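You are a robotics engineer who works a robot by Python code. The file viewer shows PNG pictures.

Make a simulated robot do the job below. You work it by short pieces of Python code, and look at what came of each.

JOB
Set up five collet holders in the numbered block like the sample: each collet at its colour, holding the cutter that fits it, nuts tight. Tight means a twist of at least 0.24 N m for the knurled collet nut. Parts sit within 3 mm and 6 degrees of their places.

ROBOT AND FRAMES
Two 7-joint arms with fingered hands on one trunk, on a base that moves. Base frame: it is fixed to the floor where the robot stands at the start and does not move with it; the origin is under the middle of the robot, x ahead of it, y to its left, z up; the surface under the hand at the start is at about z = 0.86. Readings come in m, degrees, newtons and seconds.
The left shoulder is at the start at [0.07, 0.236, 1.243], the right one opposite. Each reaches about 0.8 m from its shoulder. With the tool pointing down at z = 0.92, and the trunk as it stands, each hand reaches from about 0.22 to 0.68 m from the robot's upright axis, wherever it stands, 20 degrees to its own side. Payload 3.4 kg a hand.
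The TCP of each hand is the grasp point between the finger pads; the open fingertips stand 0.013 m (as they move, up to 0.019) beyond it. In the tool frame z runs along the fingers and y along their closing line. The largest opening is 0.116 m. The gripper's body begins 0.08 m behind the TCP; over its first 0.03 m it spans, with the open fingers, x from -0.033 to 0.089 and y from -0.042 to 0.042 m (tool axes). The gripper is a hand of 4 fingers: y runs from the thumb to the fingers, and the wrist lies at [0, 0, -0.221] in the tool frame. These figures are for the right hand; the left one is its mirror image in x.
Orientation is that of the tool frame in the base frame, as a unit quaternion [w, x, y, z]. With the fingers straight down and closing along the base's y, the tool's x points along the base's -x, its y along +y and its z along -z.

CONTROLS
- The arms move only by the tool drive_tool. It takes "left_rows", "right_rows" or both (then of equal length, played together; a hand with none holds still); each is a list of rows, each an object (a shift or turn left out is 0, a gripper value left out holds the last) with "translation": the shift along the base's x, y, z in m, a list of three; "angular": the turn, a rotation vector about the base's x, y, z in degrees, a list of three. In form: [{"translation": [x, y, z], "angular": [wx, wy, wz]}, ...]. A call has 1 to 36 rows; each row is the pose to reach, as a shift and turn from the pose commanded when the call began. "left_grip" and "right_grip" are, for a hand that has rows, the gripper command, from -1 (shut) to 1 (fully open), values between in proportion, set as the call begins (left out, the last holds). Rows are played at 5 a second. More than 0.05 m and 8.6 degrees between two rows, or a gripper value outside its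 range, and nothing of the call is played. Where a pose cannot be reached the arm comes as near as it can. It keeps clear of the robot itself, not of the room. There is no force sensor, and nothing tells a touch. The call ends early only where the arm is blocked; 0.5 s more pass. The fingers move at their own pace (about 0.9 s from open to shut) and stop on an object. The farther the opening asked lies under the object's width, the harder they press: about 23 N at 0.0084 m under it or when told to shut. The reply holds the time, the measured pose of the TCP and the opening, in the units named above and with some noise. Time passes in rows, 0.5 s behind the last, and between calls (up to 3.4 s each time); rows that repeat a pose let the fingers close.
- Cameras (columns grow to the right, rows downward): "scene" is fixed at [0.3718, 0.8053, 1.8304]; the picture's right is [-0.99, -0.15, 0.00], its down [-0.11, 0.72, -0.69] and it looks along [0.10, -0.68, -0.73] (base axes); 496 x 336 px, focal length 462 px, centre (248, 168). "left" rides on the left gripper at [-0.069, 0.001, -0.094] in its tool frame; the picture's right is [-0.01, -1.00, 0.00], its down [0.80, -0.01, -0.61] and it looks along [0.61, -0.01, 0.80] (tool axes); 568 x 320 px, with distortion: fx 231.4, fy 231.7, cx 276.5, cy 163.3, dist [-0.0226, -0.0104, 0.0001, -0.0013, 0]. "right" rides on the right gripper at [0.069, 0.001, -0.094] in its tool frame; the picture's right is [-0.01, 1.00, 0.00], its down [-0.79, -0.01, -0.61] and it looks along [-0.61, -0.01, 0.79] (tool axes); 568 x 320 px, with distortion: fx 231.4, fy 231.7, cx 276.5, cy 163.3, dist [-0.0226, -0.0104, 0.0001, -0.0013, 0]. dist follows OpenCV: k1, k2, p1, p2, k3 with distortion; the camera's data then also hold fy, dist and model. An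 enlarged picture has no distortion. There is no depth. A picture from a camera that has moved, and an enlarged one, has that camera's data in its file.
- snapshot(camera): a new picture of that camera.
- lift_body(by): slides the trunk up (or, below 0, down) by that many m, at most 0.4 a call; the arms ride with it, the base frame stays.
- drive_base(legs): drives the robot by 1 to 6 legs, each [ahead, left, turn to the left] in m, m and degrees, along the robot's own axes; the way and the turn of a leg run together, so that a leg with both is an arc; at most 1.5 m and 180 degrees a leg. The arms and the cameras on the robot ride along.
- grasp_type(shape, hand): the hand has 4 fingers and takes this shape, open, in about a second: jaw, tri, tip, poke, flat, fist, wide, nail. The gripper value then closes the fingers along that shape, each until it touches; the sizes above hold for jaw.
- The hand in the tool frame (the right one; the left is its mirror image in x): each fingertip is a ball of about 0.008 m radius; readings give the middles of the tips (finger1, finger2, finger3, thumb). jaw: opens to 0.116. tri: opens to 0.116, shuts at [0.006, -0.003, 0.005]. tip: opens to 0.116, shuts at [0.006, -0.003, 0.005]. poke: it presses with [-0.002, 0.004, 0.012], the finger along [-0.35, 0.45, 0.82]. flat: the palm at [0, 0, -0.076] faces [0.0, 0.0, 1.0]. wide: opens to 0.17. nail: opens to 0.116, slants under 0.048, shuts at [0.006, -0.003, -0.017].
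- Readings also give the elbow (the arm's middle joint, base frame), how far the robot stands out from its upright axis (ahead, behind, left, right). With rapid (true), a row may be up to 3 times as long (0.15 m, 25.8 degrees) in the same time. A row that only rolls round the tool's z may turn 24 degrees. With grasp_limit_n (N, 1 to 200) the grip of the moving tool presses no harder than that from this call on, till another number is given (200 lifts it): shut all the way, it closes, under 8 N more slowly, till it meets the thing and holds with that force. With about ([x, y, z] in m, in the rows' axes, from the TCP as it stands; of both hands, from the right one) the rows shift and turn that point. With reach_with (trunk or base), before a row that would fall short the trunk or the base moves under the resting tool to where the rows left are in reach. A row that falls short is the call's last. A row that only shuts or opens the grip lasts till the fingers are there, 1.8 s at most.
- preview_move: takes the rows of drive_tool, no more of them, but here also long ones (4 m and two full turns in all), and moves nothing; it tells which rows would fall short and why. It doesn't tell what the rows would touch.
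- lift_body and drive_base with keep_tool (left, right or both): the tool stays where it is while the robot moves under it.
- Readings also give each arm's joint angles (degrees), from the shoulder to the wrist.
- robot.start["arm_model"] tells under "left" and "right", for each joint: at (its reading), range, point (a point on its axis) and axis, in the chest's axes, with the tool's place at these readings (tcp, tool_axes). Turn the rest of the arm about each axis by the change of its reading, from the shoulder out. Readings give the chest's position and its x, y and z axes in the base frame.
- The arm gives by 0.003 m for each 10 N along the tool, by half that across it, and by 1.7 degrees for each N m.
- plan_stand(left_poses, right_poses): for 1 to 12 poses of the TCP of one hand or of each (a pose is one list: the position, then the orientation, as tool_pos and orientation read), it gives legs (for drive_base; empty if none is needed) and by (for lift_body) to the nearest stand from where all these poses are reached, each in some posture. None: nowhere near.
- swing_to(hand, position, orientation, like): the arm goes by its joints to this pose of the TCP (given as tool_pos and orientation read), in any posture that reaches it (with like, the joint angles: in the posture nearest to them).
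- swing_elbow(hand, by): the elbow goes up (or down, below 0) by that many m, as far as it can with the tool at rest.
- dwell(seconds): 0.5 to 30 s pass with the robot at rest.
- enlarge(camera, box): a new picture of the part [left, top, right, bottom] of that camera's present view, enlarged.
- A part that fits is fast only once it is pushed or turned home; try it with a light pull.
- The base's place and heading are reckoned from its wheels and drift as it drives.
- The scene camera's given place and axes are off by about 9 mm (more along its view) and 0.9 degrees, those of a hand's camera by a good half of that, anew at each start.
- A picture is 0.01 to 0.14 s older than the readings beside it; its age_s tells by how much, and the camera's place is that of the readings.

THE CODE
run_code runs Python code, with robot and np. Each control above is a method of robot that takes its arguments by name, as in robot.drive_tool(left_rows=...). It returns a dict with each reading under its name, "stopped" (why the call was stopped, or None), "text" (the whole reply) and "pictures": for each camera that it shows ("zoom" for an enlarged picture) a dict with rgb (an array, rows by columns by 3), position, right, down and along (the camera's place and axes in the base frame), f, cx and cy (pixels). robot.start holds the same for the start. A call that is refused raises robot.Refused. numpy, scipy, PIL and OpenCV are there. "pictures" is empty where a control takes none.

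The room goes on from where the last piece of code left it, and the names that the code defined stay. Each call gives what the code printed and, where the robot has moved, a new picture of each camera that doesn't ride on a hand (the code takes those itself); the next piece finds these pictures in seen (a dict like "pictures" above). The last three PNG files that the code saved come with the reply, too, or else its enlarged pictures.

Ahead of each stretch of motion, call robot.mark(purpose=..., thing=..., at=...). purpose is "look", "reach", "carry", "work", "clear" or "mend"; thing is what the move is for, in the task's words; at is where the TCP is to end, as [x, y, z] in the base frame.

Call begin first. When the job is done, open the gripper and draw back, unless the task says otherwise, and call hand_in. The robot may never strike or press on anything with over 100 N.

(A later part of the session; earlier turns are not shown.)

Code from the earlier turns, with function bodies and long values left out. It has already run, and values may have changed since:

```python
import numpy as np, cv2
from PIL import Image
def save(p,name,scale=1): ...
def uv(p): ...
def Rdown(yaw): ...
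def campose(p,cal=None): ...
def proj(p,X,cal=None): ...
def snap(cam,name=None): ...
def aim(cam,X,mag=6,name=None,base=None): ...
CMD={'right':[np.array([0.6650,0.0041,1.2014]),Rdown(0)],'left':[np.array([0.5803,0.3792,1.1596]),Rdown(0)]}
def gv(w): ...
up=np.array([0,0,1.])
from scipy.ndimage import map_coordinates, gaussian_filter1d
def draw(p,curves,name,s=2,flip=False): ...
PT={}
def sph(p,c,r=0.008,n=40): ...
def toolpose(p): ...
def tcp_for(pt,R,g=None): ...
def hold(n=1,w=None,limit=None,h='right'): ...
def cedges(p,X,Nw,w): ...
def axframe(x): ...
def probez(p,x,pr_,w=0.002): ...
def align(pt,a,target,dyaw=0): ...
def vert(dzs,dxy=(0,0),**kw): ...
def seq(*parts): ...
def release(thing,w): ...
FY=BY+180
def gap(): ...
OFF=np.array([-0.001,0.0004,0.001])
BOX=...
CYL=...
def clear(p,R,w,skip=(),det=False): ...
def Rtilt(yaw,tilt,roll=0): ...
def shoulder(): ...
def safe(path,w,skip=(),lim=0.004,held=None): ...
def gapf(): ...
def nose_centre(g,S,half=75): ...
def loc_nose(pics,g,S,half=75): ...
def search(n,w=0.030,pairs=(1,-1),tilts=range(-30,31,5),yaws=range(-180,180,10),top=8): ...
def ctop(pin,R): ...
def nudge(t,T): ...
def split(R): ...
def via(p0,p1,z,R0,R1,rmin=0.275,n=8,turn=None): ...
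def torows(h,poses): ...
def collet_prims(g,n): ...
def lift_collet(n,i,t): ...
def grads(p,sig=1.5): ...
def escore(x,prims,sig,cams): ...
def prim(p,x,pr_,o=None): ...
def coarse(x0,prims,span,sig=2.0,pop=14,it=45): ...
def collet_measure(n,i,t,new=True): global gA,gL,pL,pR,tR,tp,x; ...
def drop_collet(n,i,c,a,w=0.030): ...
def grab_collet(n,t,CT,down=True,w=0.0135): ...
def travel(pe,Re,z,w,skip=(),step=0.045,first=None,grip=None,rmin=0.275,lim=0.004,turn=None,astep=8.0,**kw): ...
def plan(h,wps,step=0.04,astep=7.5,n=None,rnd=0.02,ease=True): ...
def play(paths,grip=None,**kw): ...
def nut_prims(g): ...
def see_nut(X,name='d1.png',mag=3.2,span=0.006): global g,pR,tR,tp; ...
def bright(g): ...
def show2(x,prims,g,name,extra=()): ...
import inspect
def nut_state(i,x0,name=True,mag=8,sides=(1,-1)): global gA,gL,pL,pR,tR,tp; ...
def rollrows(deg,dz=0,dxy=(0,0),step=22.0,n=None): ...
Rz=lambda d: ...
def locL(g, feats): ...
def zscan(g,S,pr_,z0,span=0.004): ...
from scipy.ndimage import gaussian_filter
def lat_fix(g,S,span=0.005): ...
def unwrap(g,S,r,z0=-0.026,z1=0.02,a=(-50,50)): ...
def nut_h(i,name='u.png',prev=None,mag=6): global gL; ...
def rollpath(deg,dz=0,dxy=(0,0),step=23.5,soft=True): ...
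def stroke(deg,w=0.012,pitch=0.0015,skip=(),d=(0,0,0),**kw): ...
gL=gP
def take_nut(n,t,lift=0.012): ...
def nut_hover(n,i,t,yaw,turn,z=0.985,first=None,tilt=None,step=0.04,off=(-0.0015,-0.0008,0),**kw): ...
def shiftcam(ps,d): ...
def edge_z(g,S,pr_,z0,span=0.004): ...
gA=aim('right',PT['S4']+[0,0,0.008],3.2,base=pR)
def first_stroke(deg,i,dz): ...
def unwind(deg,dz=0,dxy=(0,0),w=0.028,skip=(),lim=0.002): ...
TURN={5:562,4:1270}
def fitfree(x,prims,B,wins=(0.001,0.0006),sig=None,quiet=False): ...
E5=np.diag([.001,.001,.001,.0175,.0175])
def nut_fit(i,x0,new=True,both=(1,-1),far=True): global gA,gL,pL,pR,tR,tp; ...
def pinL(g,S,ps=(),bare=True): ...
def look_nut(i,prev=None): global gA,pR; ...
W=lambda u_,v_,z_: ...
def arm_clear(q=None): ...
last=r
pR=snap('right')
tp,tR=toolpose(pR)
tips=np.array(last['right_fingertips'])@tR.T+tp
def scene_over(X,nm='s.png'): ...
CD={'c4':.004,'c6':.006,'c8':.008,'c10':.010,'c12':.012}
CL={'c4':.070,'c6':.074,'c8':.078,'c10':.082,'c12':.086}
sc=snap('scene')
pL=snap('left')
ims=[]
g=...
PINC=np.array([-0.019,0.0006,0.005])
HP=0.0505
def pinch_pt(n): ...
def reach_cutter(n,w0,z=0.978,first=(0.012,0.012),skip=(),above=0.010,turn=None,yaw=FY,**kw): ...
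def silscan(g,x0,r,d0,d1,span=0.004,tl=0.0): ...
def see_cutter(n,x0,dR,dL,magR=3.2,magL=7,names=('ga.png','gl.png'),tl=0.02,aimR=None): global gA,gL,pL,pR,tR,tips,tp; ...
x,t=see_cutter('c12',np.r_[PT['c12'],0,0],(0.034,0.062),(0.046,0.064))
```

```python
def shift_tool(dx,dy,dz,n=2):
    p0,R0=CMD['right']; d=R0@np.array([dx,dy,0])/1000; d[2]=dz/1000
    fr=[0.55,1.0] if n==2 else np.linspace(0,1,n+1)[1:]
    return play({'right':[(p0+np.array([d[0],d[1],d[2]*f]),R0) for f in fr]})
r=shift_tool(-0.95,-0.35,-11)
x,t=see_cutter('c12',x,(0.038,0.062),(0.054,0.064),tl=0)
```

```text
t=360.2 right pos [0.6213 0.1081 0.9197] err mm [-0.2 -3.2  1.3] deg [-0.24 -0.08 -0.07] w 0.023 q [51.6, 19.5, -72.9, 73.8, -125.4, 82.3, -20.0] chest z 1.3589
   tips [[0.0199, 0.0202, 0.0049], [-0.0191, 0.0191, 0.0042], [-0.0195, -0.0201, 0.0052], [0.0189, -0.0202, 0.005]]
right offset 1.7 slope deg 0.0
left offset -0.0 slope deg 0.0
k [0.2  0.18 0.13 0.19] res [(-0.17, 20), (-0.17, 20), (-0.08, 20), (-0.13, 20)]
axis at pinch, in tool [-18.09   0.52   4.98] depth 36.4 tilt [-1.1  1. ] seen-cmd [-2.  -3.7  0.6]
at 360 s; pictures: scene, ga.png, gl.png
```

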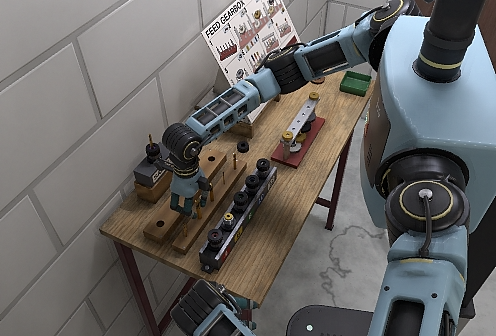

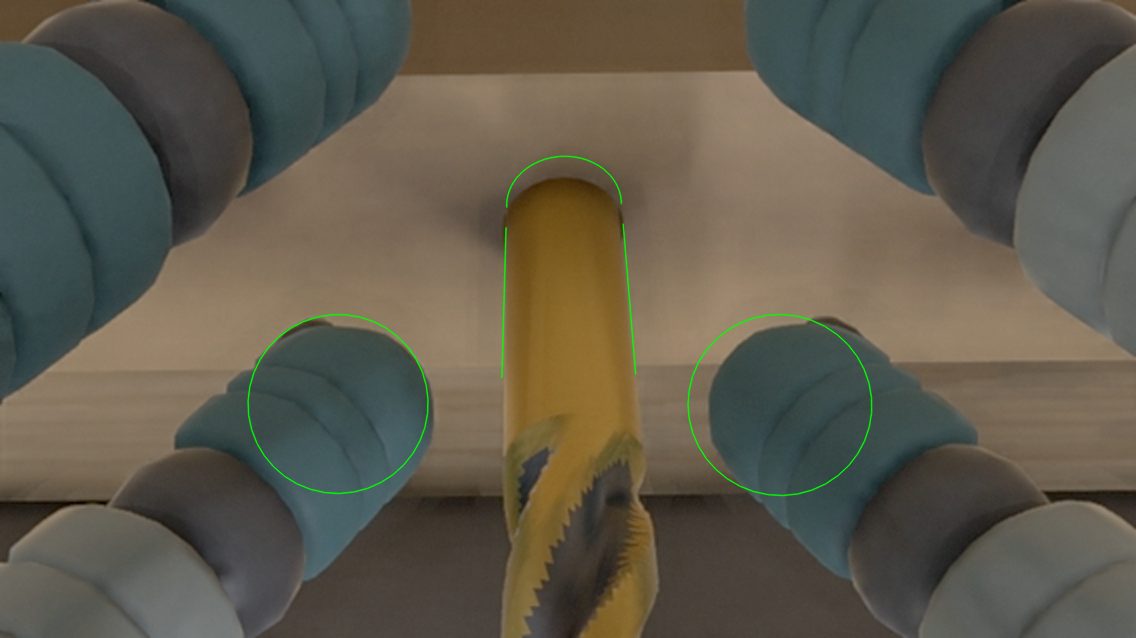

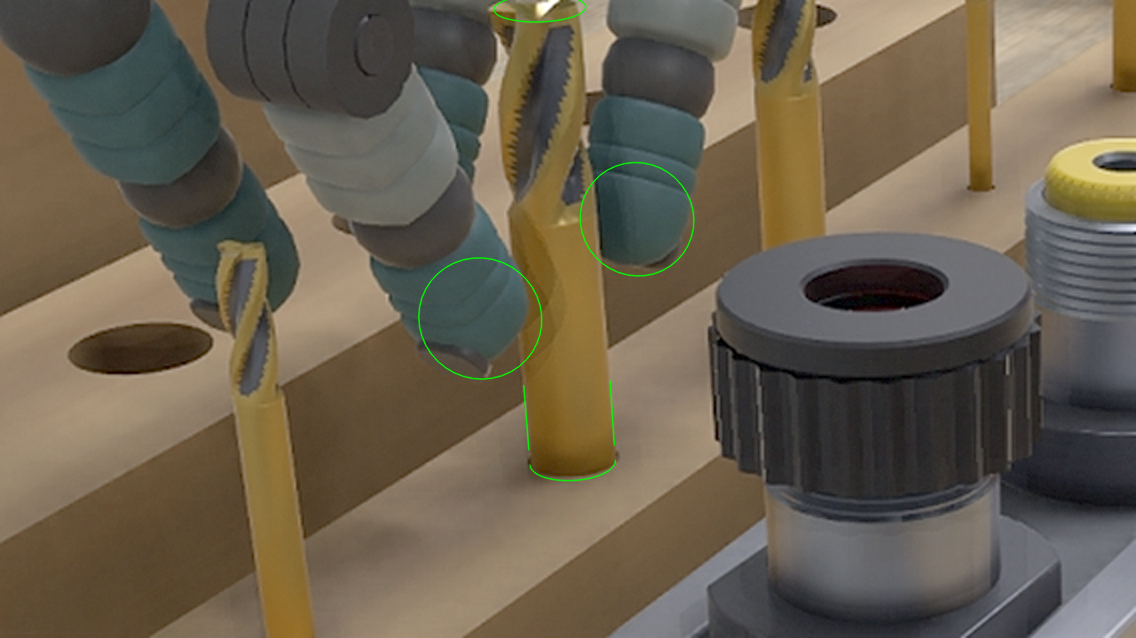

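```python
r=hold(2,w=0.0055); print(gapf(),gap())
robot.mark(purpose='carry',thing='12 mm cutter',at=(CMD['right'][0]+[0,0,0.012]).tolist())
r=vert([0.004,0.012]); print(gapf(),gap())
x,t=see_cutter('c12',x+np.r_[0,0,0.012,0,0],(0.045,0.072),(0.056,0.074),tl=0.03)
```

```text
t=361.9 right pos [0.6214 0.108  0.9202] err mm [-0.1 -3.3  1.8] deg [-0.24 -0.08 -0.07] w 0.0056 q [51.6, 19.5, -72.9, 73.8, -125.4, 82.4, -20.0] chest z 1.3589
   tips [[0.019, 0.0114, 0.006], [-0.0186, 0.0125, 0.0055], [-0.0185, -0.0118, 0.0053], [0.0196, -0.0107, 0.0043]]
8.3 6.1
t=362.9 right pos [0.6208 0.11   0.9315] err mm [-0.7 -1.3  1.1] deg [-0.15 -0.21 -0.07] w 0.0059 q [52.5, 20.1, -72.5, 75.8, -124.8, 84.0, -19.2] chest z 1.3588
   tips [[0.019, 0.0114, 0.006], [-0.0186, 0.0125, 0.0055], [-0.0185, -0.0118, 0.0053], [0.0196, -0.0107, 0.0043]]
8.3 6.1
right offset -2.6 slope deg -1.4
left offset -0.1 slope deg 0.3
k [ 0.25  0.03  0.16 -0.1 ] res [(-0.1, 20), (-0.11, 20), (-0.02, 20), (-0.03, 20)]
axis at pinch, in tool [-19.81   0.51   5.03] depth 36.0 tilt [-1.1  2.4] seen-cmd [-1.2 -0.7  1.2]
at 363 s; pictures: scene, ga.png, gl.png
```

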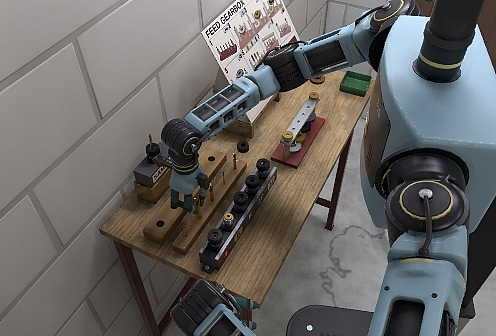

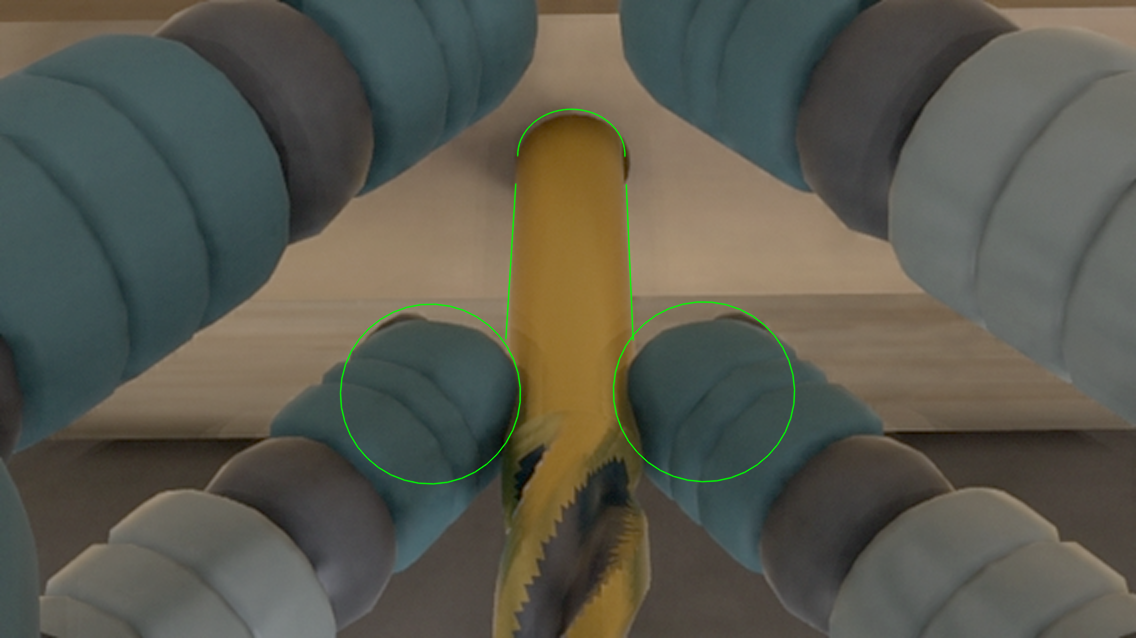

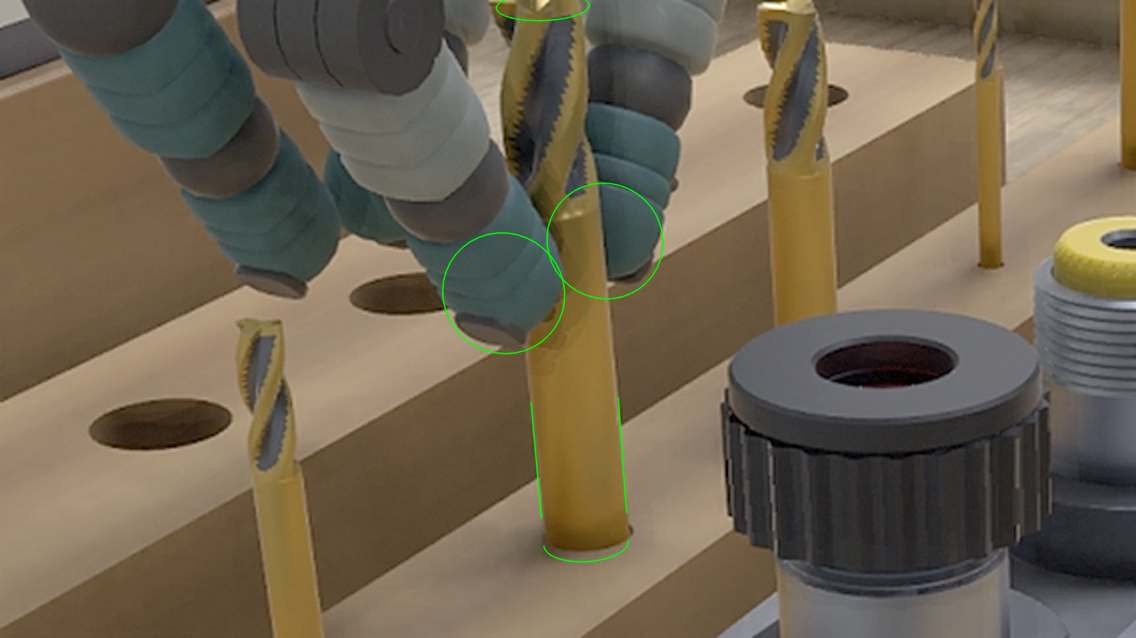

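```python
NZ={5:0.0117,4:0.0093,3:0.0108,1:0.0103,2:0.0093}
def carry_cutter(n,i,x,gapz=0.006,zb=0.966,offS=(-0.002,-0.0015,0.0008),yaw=None):
    global xt
    c,a=axframe(x); b=c-a*CL[n]; p0,R0=CMD['right']; off=tp-p0; bt=tR.T@(b-tp); ct=tR.T@(c-tp)
    Rp=R0 if yaw is None else Rdown(yaw); S=PT['S%d'%i]; ph=S+[0,0,NZ[i]+gapz]-Rp@bt-np.array(offS)
    z=p0[2]+zb-b[2]; rise=0.889-b[2]
    path=seq(([(p0+[0,0,rise],None)],dict(step=0.008,ease=False)),([([p0[0],p0[1],z],None)]+via(p0,ph,z,R0,Rp)+[(ph,Rp)],dict(step=0.028,rnd=0.012)))
    CYL.pop(n,None); OFF[:]=offS; safe(path,0.008,('table',))
    robot.mark(purpose='carry',thing='%d mm cutter'%round(CD[n]*1000),at=(ph-[0,0,NZ[i]+gapz+0.022]).tolist())
    play({'right':path}); xt=(bt,ct)
def cutter_over(n,i,low=False,new=True,nutspan=0.005):
    """fit nut and held cutter in the same pictures"""
    global pR,pL,gA,gL,tp,tR,xn
    S=PT['S%d'%i]; N=S+[0,0,NZ[i]]; r_=CD[n]/2
    if new:
        pR=snap('right'); pL=snap('left'); gA=aim('right',N+[0,0,0.014],3.6,base=pR); gL=aim('left',N+[0,0,0.018],6,base=pL)
    for p in (pL,gL,pR,gA): p.pop('fix',None)
    tp,tR=toolpose(pR); xn=np.r_[N,0,0]
    pr=[(gA,('arc',.0003,.0078,-100,100)),(gA,('arc',.0004,.0169,80,140)),(gA,('arc',.0004,.0169,220,280)),(gA,('arc',.004,.017,-60,60))]
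    h=coarse(xn,pr,[nutspan*.8,nutspan*.8,.0002,.001,.001]); h=fitfree(h,pr,E5[:2],wins=(.0007,.0005)); shiftcam([gA,pR],np.r_[h[:2]-N[:2],0]); dR=np.r_[h[:2]-N[:2],0]
    pl=[(gL,('arc',0,.0078,-110,110)),(gL,('arc',.0004,.0169,-80,80)),(gL,('arc',.004,.017,-70,70)),(gL,('arc',.017,.0177,-40,40)),(gL,('sil',.006,.015,.018,.018,1)),(gL,('sil',.006,.015,.018,.018,-1))]
    o=campose(gL)[0]; e=np.cross(up,N-o); e/=np.linalg.norm(e)
    best=max(((sum(np.median(cedges(g_,*prim(g_,xn+np.r_[e*u_+up*v_,0,0],q),0.0003)[2])**.5 for g_,q in pl),u_,v_) for u_ in np.arange(-.003,.0031,.0004) for v_ in np.arange(-.002,.0021,.0004)))
    h=fitfree(xn+np.r_[e*best[1]+up*best[2],0,0],pl,[np.r_[e*.001,0,0],E5[2]],wins=(.0006,.0005)); shiftcam([gL,pL],h[:3]-N); print('shifts R',(dR*1000).round(1),'L',((h[:3]-N)*1000).round(1))
    b=tp-dR+tR@xt[0]; c=tp-dR+tR@xt[1]; a=(c-b)/np.linalg.norm(c-b); x=np.r_[c,a[:2]/a[2]]; L=CL[n]
    vis=max(0.002,N[2]-b[2]+0.003); dRr=(L-HP+0.010,L-vis); dLl=(L-HP+0.017,L-vis)
    A=[];bb=[]
    for g,dd in ((gA,dRr),(gL,dLl)):
        d,k,e=silscan(g,x,r_,*dd,tl=0.06); A.append(e[:2]); bb.append([d+k*(dd[0]+dd[1])/2,k])
    s=np.linalg.solve(np.array(A),np.array(bb)); x[:2]+=s[:,0]; x[3:]+=s[:,1]
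    pr_=[(g,('sil',*dd,r_,r_,s_)) for g,dd in ((gA,dRr),(gL,dLl)) for s_ in (1,-1)]
    x=fitfree(x,pr_,E5[[0,1,3,4]],wins=(0.0005,0.0004),sig=np.array([2,2,2,2])); c,a=axframe(x)
    if N[2]-b[2]<-0.001:
        dz=probez(gL,x,('arc',L,r_-.0003,-50,50),0.003); print('end probe',dz); x[2]-=dz[1]/1000; c,a=axframe(x)
    b=c-a*L; m=c-a*(c[2]-S[2]-0.004)/a[2]
    print('bottom-rim',((b-S)*1000).round(2),'axis at mouth',((m-S)*1000)[:2].round(2),'tilt',np.degrees(x[3:]).round(2),'pinch in tool',(tR.T@(c-a*(L-HP)+dR-tp)*1000).round(1),'seen-cmd',((tp-dR-CMD['right'][0])*1000).round(1))
    show2(x,pr_,gA,'ga.png',[prim(gA,xn,q)[0] for _,q in pr]+[prim(gA,x,('arc',L,r_,-90,90))[0]]); show2(x,pr_,gL,'gl.png',[prim(gL,xn,q)[0] for _,q in pl]+[prim(gL,x,('arc',L,r_,-90,90))[0]])
    return x
carry_cutter('c12',5,x); print(gapf())
x=cutter_over('c12',5)
```

```text
clearance (0.0205, 'c10', array([0.621, 0.111, 0.933])) rows 16
t=366.8 right pos [ 0.4774 -0.0441  1.0104] err mm [-3.  -2.   0.7] deg [-0.13 -0.09 -0.07] w 0.0059 q [42.2, 66.9, -64.9, 128.2, -116.0, 85.3, -13.0] chest z 1.3578
   tips [[0.019, 0.0114, 0.006], [-0.0191, 0.0116, 0.0046], [-0.019, -0.0115, 0.0051], [0.0186, -0.011, 0.0049]]
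7.1
k [ 0.22 -0.09] res [(-0.09, 34), (0.02, 7), (-0.06, 12), (-0.06, 24)]
k [ 0.24 -0.08] res [(0.06, 41), (-0.1, 32), (-0.05, 27), (0.01, 15), (-0.01, 20), (-0.1, 17)]
shifts R [-2.  -2.7  0. ] L [ 0.  -0.   0.7]
k [ 0.1   0.15 -0.06  0.05] res [(-0.15, 20), (-0.05, 20), (0.0, 20), (-0.01, 19)]
end probe [0.78 0.93 1.32]
bottom-rim [-0.6   3.07 14.82] axis at mouth [-0.56  2.94] tilt [-0.21  0.68] pinch in tool [-19.5   0.6   5.5] seen-cmd [-2.3  0.4 -1. ]
at 367 s; pictures: scene, ga.png, gl.png
```

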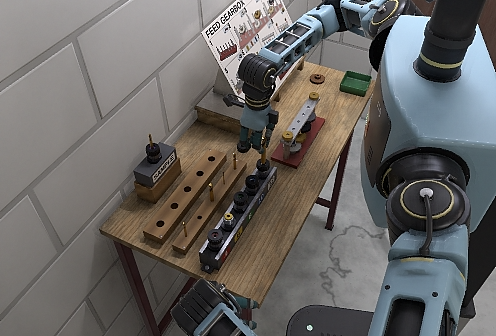

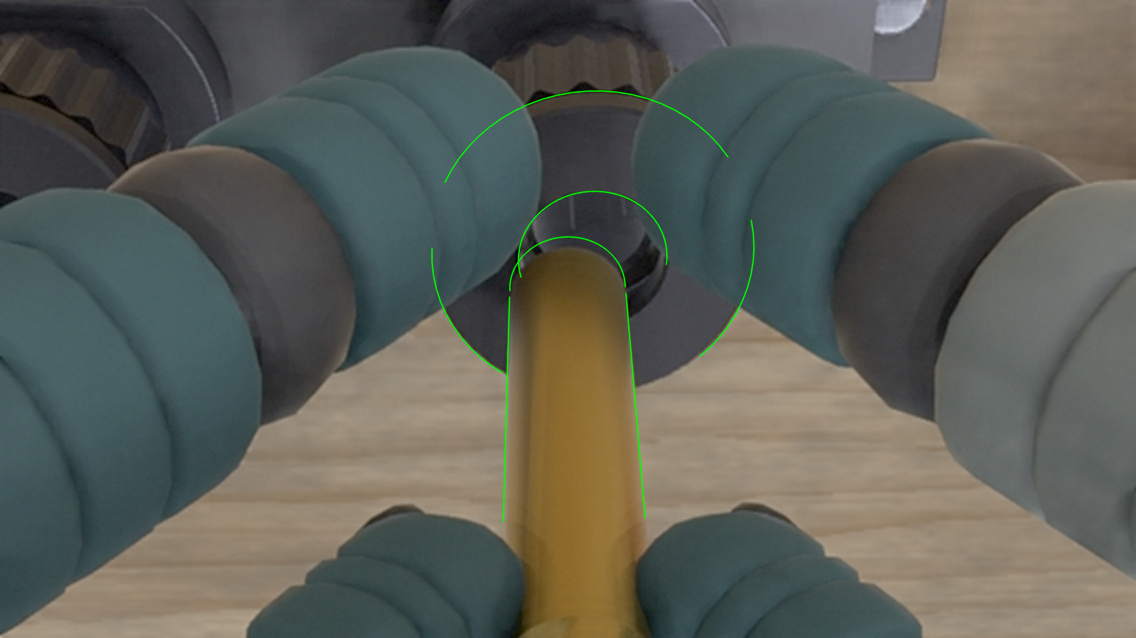

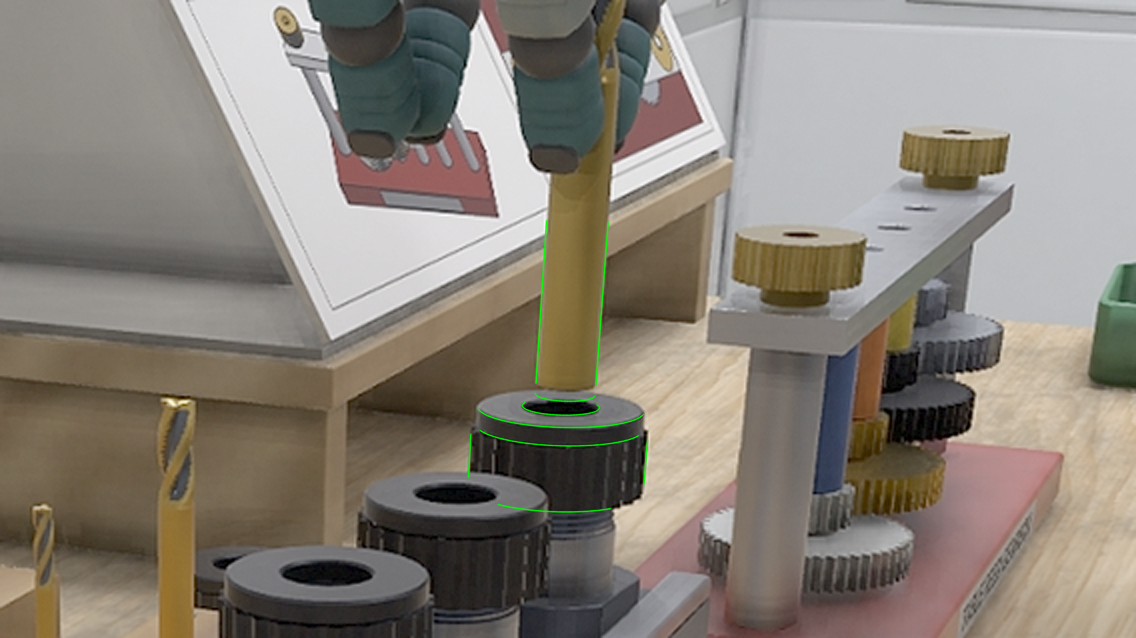

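```python
def cut_move(n,i,x,zs,k=1.0,tiltk=1.0):
    """put the cutter's axis on the holder's; zs: heights of its end above the rim"""
    global xt
    c,a=axframe(x); b=c-a*CL[n]; S=PT['S%d'%i]
    a2=a*tiltk+up*(1-tiltk); a2/=np.linalg.norm(a2)
    pn,Rn=align(b,a2,np.r_[b[:2]+(S[:2]-b[:2])*k,S[2]])
    return play({'right':[(pn+[0,0,z],Rn) for z in zs]})
def keep_xt(n,x):
    global xt
    o,R=campose(pR); t0,R_=tp,tR; d=campose(pR)[0]-campose({k:v for k,v in pR.items() if k!='fix'})[0]
    c,a=axframe(x); xt=(tR.T@(c-a*CL[n]-tp-d),tR.T@(c-tp-d))
x[2]+=0.0022; keep_xt('c12',x)
r=cut_move('c12',5,x,(0.0155,0.0135),tiltk=0.7)
src=inspect.getsource(cutter_over).replace("probez(gL,x,('arc',L,r_-.0003,-50,50),0.003)","probez(gL,x,('arc',L,r_-.0003,-50,50),0.0012)").replace("; x[2]-=dz[1]/1000; c,a=axframe(x)",""); exec(src)
x=cutter_over('c12',5)
```

```text
t=367.6 right pos [ 0.4792 -0.0471  1.006 ] err mm [-1.9 -1.5 -0. ] deg [-0.23 -0.07 -0.07] w 0.0058 q [41.8, 67.7, -64.8, 127.5, -115.6, 84.0, -14.2] chest z 1.3577
   tips [[0.019, 0.0114, 0.006], [-0.0191, 0.0116, 0.0046], [-0.019, -0.0115, 0.0051], [0.0186, -0.011, 0.0049]]
k [-0.37  0.01] res [(-0.13, 36), (-0.05, 7), (-0.26, 9), (0.0, 24)]
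k [-0.04  0.03] res [(0.01, 44), (-0.0, 30), (0.06, 28), (-0.02, 15), (0.01, 20), (0.01, 17)]
shifts R [ 0.6 -1.8  0. ] L [ 0.2 -0.   0.4]
k [ 0.4  -0.15  0.37 -0.26] res [(-0.09, 19), (-0.02, 20), (0.02, 20), (-0.01, 19)]
end probe [-0.98 -0.8  -0.51]
bottom-rim [ 0.97  0.16 13.19] axis at mouth [1.08 0.23] tilt [-0.65 -0.45] pinch in tool [-19.2   0.4   3.3] seen-cmd [-2.1 -0.1 -1.3]
at 368 s; pictures: scene, ga.png, gl.png
```

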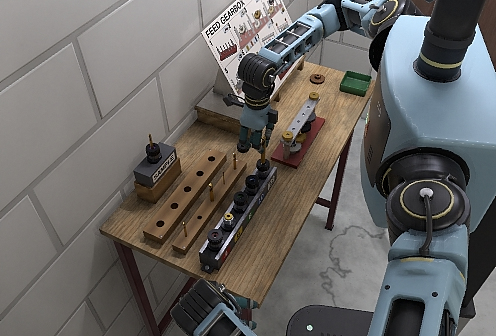

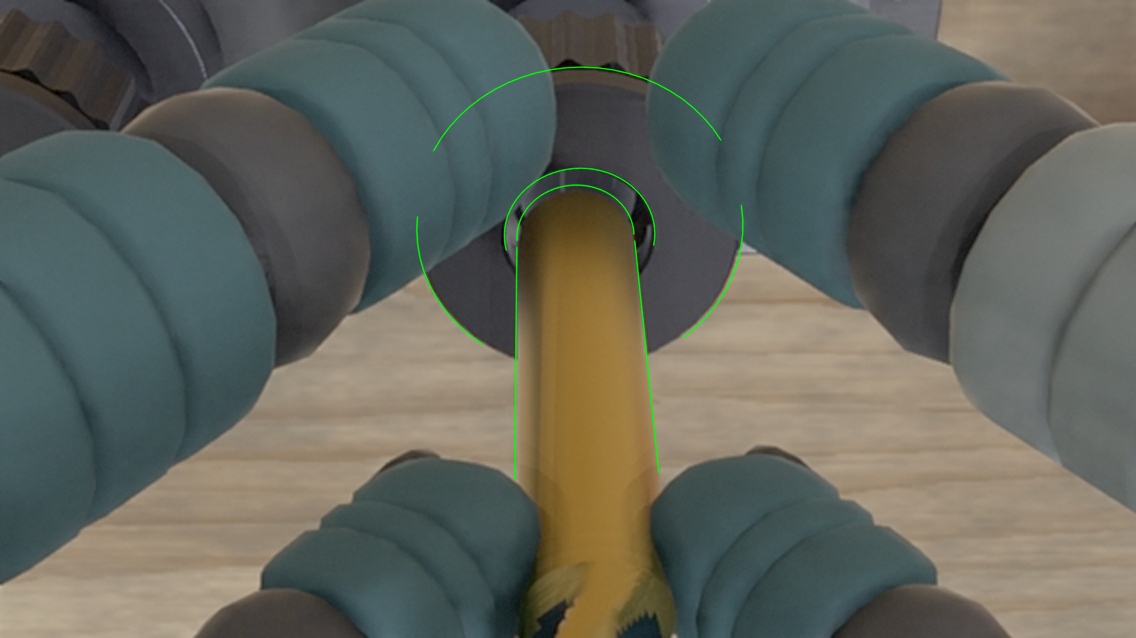

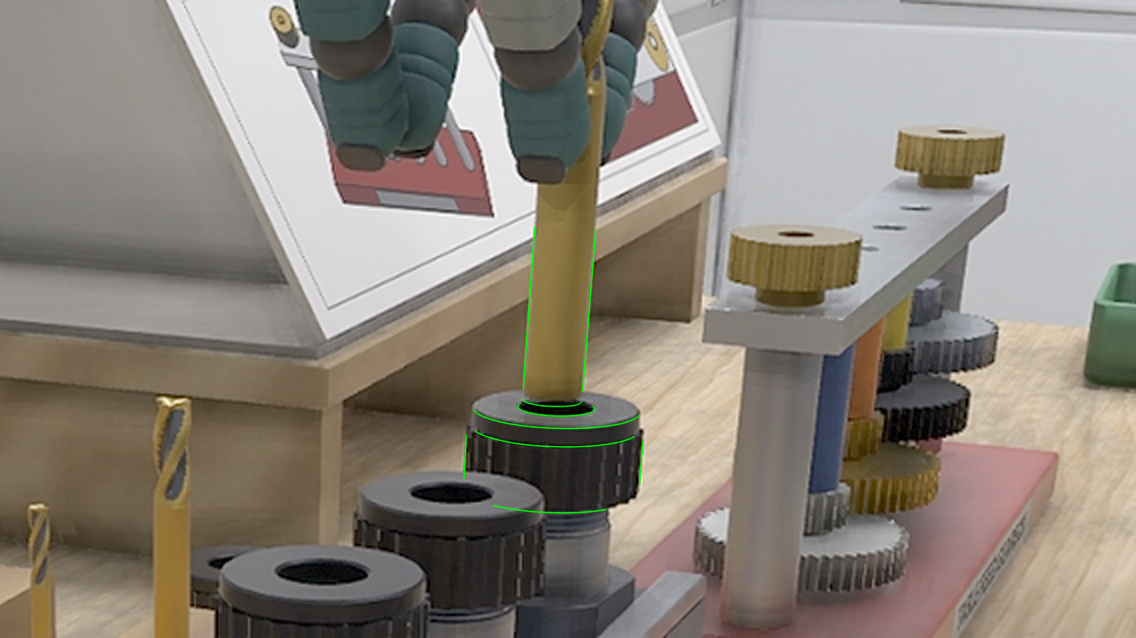

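```python
x[2]+=0.0008; keep_xt('c12',x)
r=cut_move('c12',5,x,(0.0125,0.009,0.0055,0.003,0.001),k=0.8,tiltk=0.3)
x=cutter_over('c12',5)
```

```text
t=369.2 right pos [ 0.478  -0.0479  0.9951] err mm [-2.5 -2.3  2.1] deg [ 0.01 -0.28 -0.07] w 0.0061 q [40.7, 67.1, -65.7, 126.5, -117.2, 82.7, -14.2] chest z 1.3578
   tips [[0.019, 0.0114, 0.006], [-0.0191, 0.0116, 0.0046], [-0.019, -0.0115, 0.0051], [0.0186, -0.011, 0.0049]]
k [ 0.2  -0.07] res [(-0.05, 33), (0.06, 10), (-0.08, 12), (-0.02, 24)]
k [-0.05 -0.03] res [(0.03, 35), (0.01, 31), (0.06, 27), (-0.07, 14), (0.02, 20), (0.03, 17)]
shifts R [-0.7 -0.5  0. ] L [ 0.2 -0.   0.4]
k [ 0.28 -0.34  0.11 -0.32] res [(0.02, 19), (-0.0, 20), (-0.01, 19), (0.05, 20)]
bottom-rim [0.41 0.19 4.28] axis at mouth [0.42 0.19] tilt [-1.35 -0.29] pinch in tool [-20.3   0.6   2.4] seen-cmd [-1.6 -0.1  1.9]
at 369 s; pictures: scene, ga.png, gl.png
```

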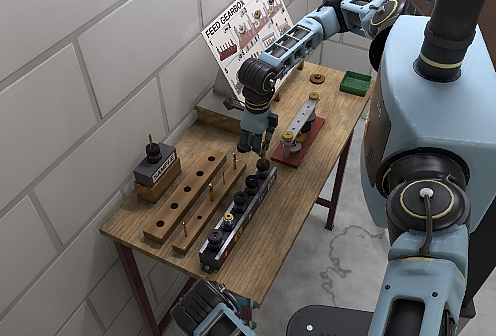

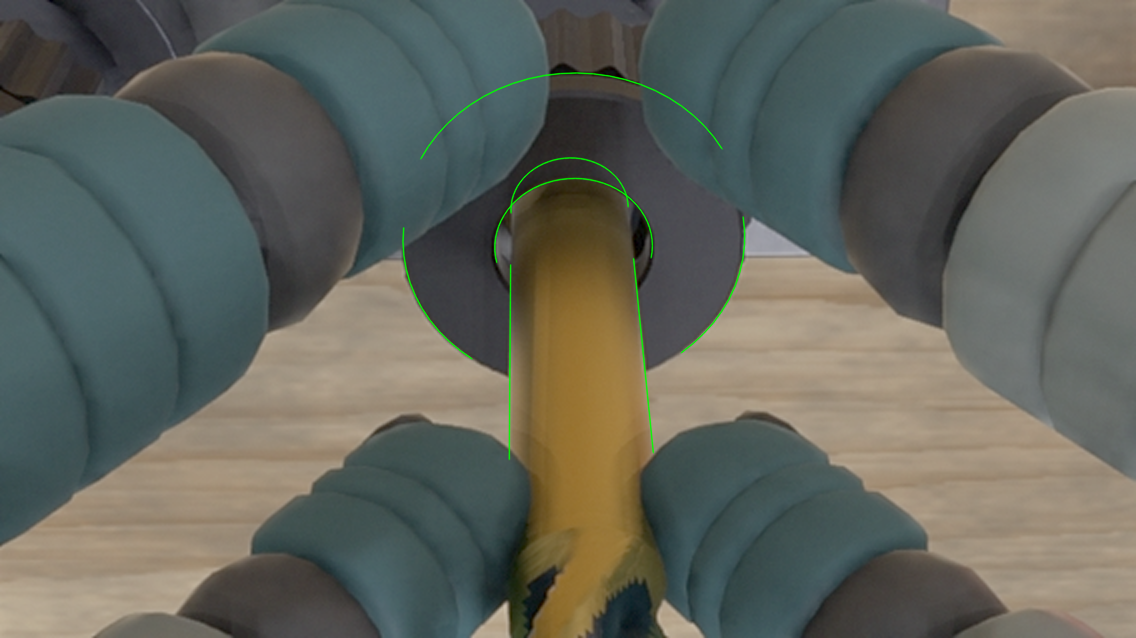

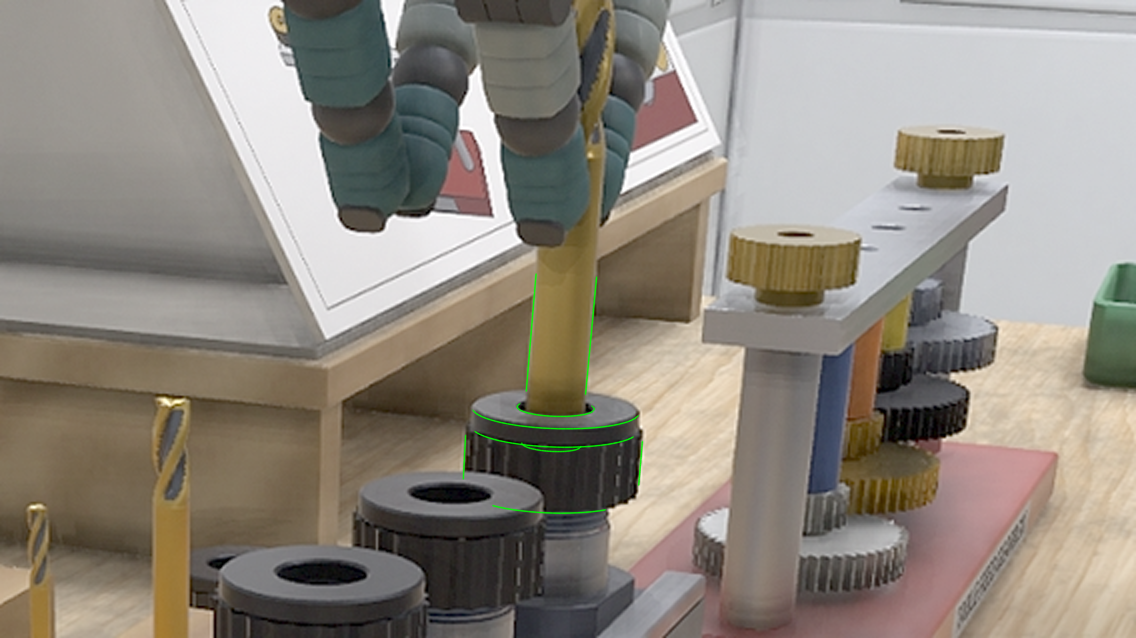

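```python
gL0=gL
r=vert([-0.002,-0.007,-0.013,-0.019,-0.023],dxy=(0.0007,0.0001))
def side(i,nm='gl.png',dz=0.03,mag=6):
    global gL,pL
    pL=snap('left'); gL=aim('left',PT['S%d'%i]+[0,0,dz],mag,base=pL); draw(bright(gL),[],nm,flip=True)
side(5); pR=snap('right'); gA=aim('right',PT['S5']+[0,0,0.02],3,base=pR); save(bright(gA),'ga.png',2)
```

```text
t=370.6 right pos [ 0.4797 -0.0476  0.9707] err mm [-1.5 -2.1  0.7] deg [ 0.01 -0.28 -0.07] w 0.0053 q [38.8, 65.7, -67.3, 123.6, -120.0, 80.1, -14.9] chest z 1.3578
   tips [[0.019, 0.0114, 0.006], [-0.0187, 0.0121, 0.0041], [-0.019, -0.0115, 0.0051], [0.0186, -0.011, 0.0049]]
at 371 s; pictures: scene, gl.png, ga.png
```

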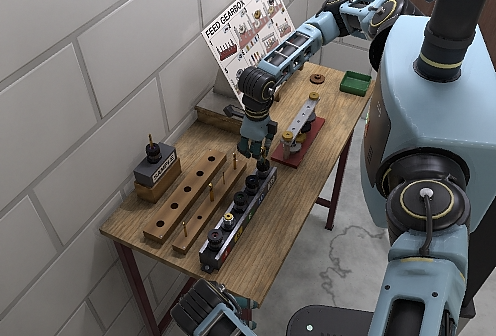

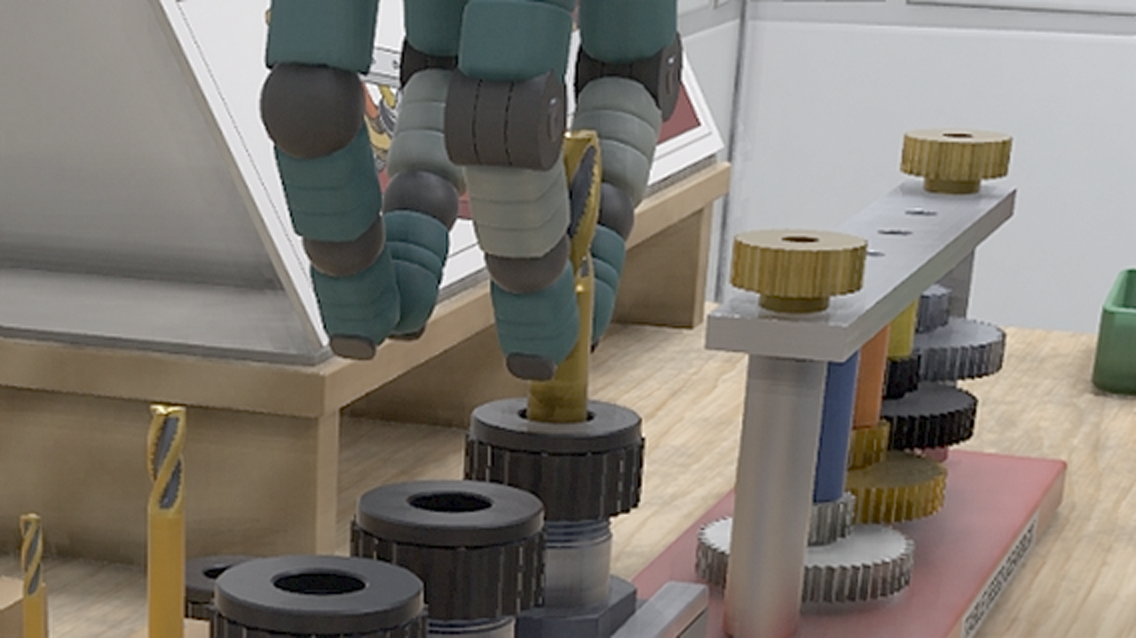

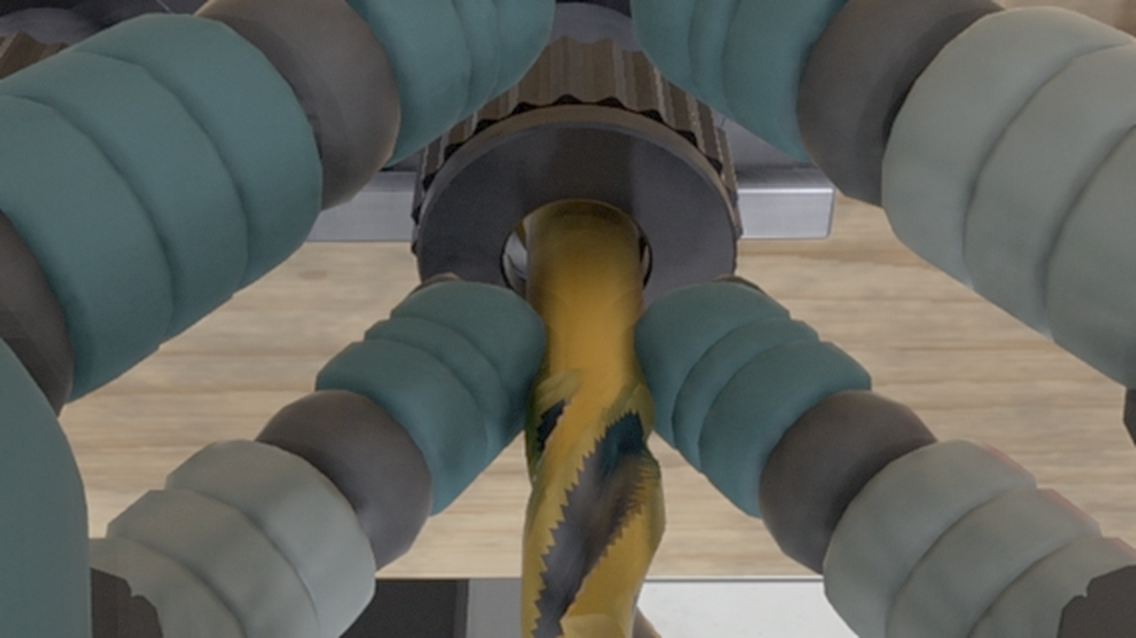

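```python
release('12 mm cutter',0.029)
def top_z(i,n,nm='gl.png',mag=4.5):
    """height of the cutter's top above the nut's top, left camera"""
    global gL,pL
    S=PT['S%d'%i]; pL=snap('left'); gL=aim('left',S+[0,0,0.03],mag,base=pL)
    o=campose(gL)[0]; e=np.cross(up,S-o); e/=np.linalg.norm(e); cur=[]
    for z in np.arange(0,0.071,0.005): cur.append(np.array([S+up*z+e*0.019,S+up*z+e*(0.025 if round(z*1000)%10==0 else 0.022)]))
    r_=CD.get(n,0.007)/2; xx=np.r_[S+up*(CL.get(n,0.076)-0.024),0,0]
    cur+=[prim(gL,xx,('arc',0,r_,0,360))[0],prim(gL,np.r_[S+up*NZ.get(i,.0084),0,0],('arc',0,.0169,0,360))[0]]
    draw(bright(gL),cur,nm,flip=True)
top_z(5,'c12'); top_z(0,'c7','ga.png')
```

```text
t=371.8 right pos [ 0.4798 -0.0479  0.9709] err mm [-1.4 -2.4  0.9] deg [ 0.01 -0.28 -0.07] w 0.029 q [38.8, 65.7, -67.3, 123.6, -120.0, 80.1, -14.9] chest z 1.3578
   tips [[0.0189, 0.0234, 0.0048], [-0.0192, 0.0219, 0.0043], [-0.019, -0.0213, 0.0036], [0.0192, -0.023, 0.0049]]
at 372 s; pictures: scene, gl.png, ga.png
```

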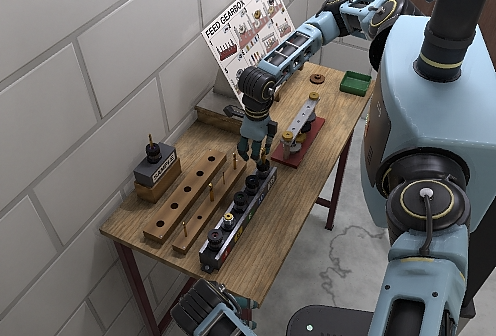

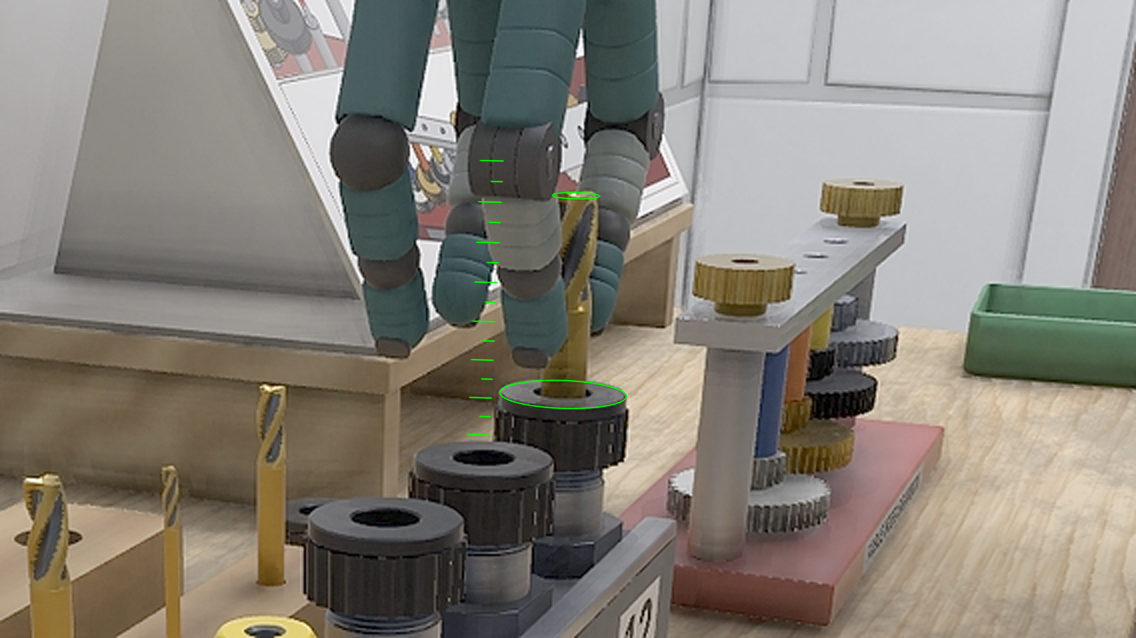

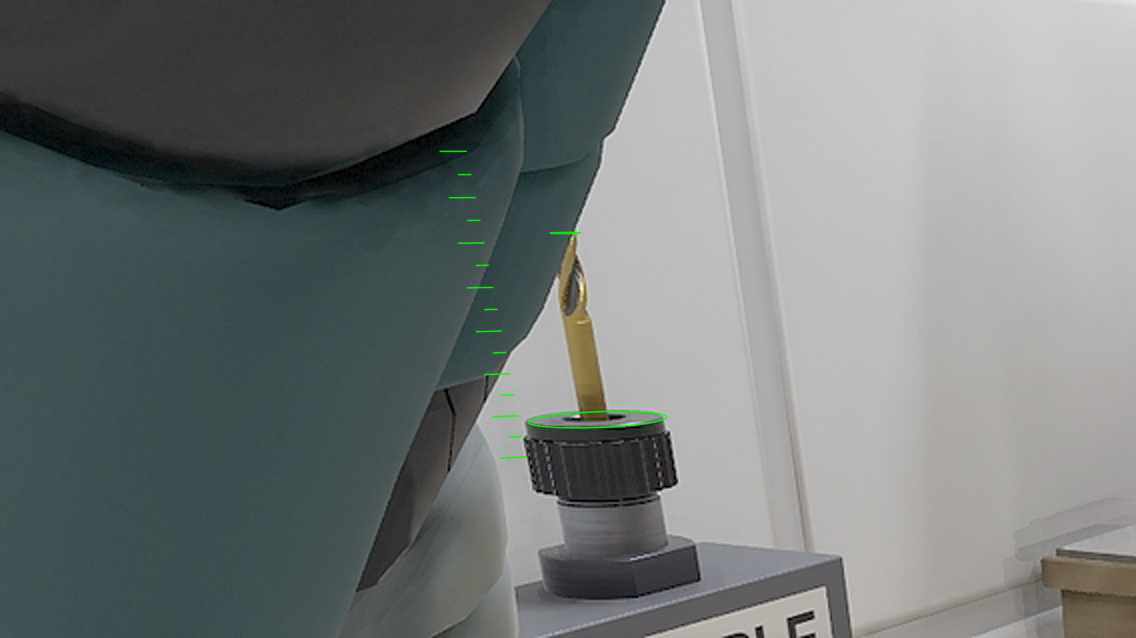

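```python
CYL['k5']=(*uv(PT['S5'])[:2],0.006,PT['S5'][2]+0.062)
def to_nut(i,pc,yaw_turn,w=0.029,skip=()):
    """from the cutter pinch to the four-finger grip on its nut"""
    p0,R0=CMD['right']; pc=np.array(pc); n1=4
    f=[0.2,0.55,0.85,1]; path=[(np.r_[p0[:2]+(pc-p0)[:2]*k,p0[2]+(pc[2]-p0[2])*g_],Rz(d)@R0) for k,g_,d in zip([0.45,0.9,1,1],[0.03,0.2,0.65,1],np.sign(yaw_turn)*np.minimum(abs(yaw_turn),[3,9,17,25]))]
    sv=[c.copy() for c in CMD['right']]; CMD['right']=list(path[-1]); rest=yaw_turn-np.sign(yaw_turn)*min(abs(yaw_turn),25)
    if abs(rest)>0: path+=rollpath(rest)
    CMD['right']=sv; print([clear(p+OFF,R,w,('table','S%d'%i)+skip,True)[0] for p,R in path]); safe(path,w,('table','S%d'%i)+skip,0.002)
    robot.mark(purpose='reach',thing='collet nut',at=pc.tolist()); return play({'right':path})
pR=snap('right'); tp,tR=toolpose(pR); print(tp-CMD['right'][0]); OFF[:]=[-0.0015,-0.001,0.0005]
r=to_nut(5,[0.4619,-0.0388,0.9472],150)
print(last["right joints allow a turn about the tool's z of"])
def see_nut2(i,name='d1.png'):
    """nut with a cutter in it: outer edges only"""
    global pR,tp,tR,g
    N=PT['S%d'%i]+[0,0,NZ[i]]; pR=snap('right'); tp,tR=toolpose(pR); g=aim('right',N-[0,0,.004],3.2,base=pR)
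    pr=[(g,('arc',.0003,.0078,-80,80)),(g,('arc',.0004,.0169,95,140)),(g,('arc',.0004,.0169,220,265)),(g,('arc',.004,.017,-22,22))]
    h=coarse(np.r_[N,0,0],pr,[.003,.003,.0002,.001,.001]); h=fitfree(h,pr,E5[:2],wins=(.0007,.0005),quiet=True)
    t=tR.T@(h[:3]-tp); print('in tool',(t*1000).round(2),'base corr',((tR@(t-[0.0004,0.0006,0]))[:2]*1000).round(2))
    show2(h,pr,g,name); return t
t=see_nut2(5)
```

```text
[-0.0015 -0.0022  0.0005]
[('k5', 9.1), ('k5', 13.8), ('S4', 11.4), ('S4', 5.3), ('S4', 4.7), ('S4', 9.3), ('k5', 15.3), ('k5', 15.2), ('S4', 11.4), ('S4', 5.1), ('S4', 4.6)]
clearance (0.0046, 'S4', array([ 0.462, -0.039,  0.947])) rows 11
t=374.6 right pos [ 0.4612 -0.0416  0.949 ] err mm [-0.7 -2.8  1.8] deg [-0.15  0.15 -0.08] w 0.0289 q [48.2, 66.0, -83.3, 124.5, -123.0, 74.5, -159.0] chest z 1.3578
   tips [[0.0189, 0.0234, 0.0048], [-0.0192, 0.0219, 0.0043], [-0.0192, -0.0223, 0.005], [0.0192, -0.023, 0.0049]]
[360.0, -10.0]
in tool [ 1.88  0.88 -2.05] base corr [-0.77  1.32]
at 375 s; pictures: scene, d1.png
```

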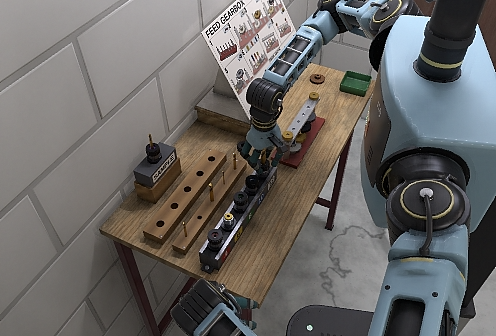

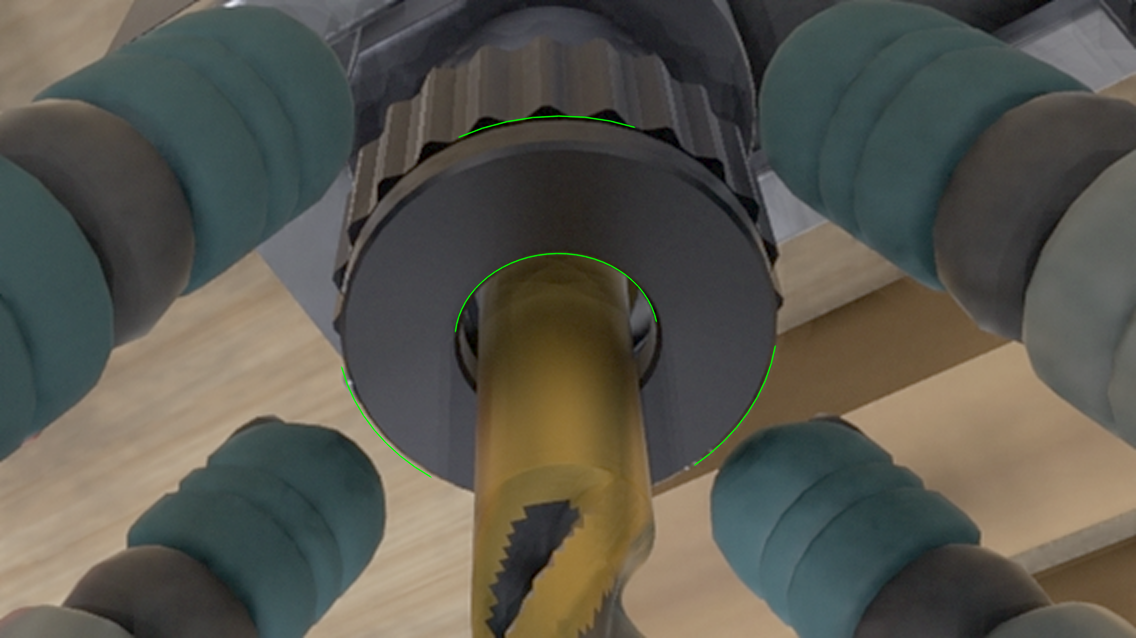

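```python
r=stroke(335,skip=('S5','k5'),d=(-0.0004,0.0007,0))
r=unwind(335,dz=0.0,skip=('S5',))
r=stroke(335,skip=('S5',)); TURN[5]+=670; NZ[5]-=0.0028
nut_h(5); t=see_nut2(5); print(TURN)
```

```text
clearance (0.0094, 'S4', array([ 0.461, -0.038,  0.947])) rows 18
t=379.4 right pos [ 0.4601 -0.0412  0.9478] err mm [-1.4 -3.1  2. ] deg [ 0.1   0.13 -0.21] w 0.0148 q [12.2, 57.3, -43.8, 124.4, -132.7, 87.5, 165.4] chest z 1.3592
   tips [[0.0191, 0.0122, 0.0037], [-0.019, 0.0116, 0.0029], [-0.019, -0.0102, 0.0028], [0.0185, -0.0111, 0.0035]]
clearance (0.0038, 'S4', array([ 0.461, -0.038,  0.946])) rows 17
t=383.9 right pos [ 0.4609 -0.0405  0.9459] err mm [-0.6 -2.4  0.1] deg [ 0.21  0.11 -0.08] w 0.0292 q [48.7, 65.8, -84.3, 124.2, -123.1, 73.8, -158.8] chest z 1.3585
   tips [[0.0189, 0.022, 0.0034], [-0.0189, 0.0228, 0.0037], [-0.0187, -0.0219, 0.0035], [0.0196, -0.0222, 0.0041]]
clearance (0.0089, 'k5', array([ 0.461, -0.038,  0.945])) rows 18
t=388.7 right pos [ 0.4602 -0.0394  0.9449] err mm [-1.3 -1.3  0.5] deg [-0.01  0.16  0.04] w 0.0165 q [12.9, 57.2, -44.8, 123.9, -132.8, 87.2, 165.7] chest z 1.3595
   tips [[0.0189, 0.0102, 0.0034], [-0.0181, 0.0116, 0.0029], [-0.0192, -0.0131, 0.003], [0.0191, -0.0119, 0.0029]]
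in tool [ 0.44  0.05 -2.68] base corr [-0.27 -0.47]
{5: 1232, 4: 1270, 1: 935, 3: 855}
at 389 s; pictures: scene, u.png, d1.png
```

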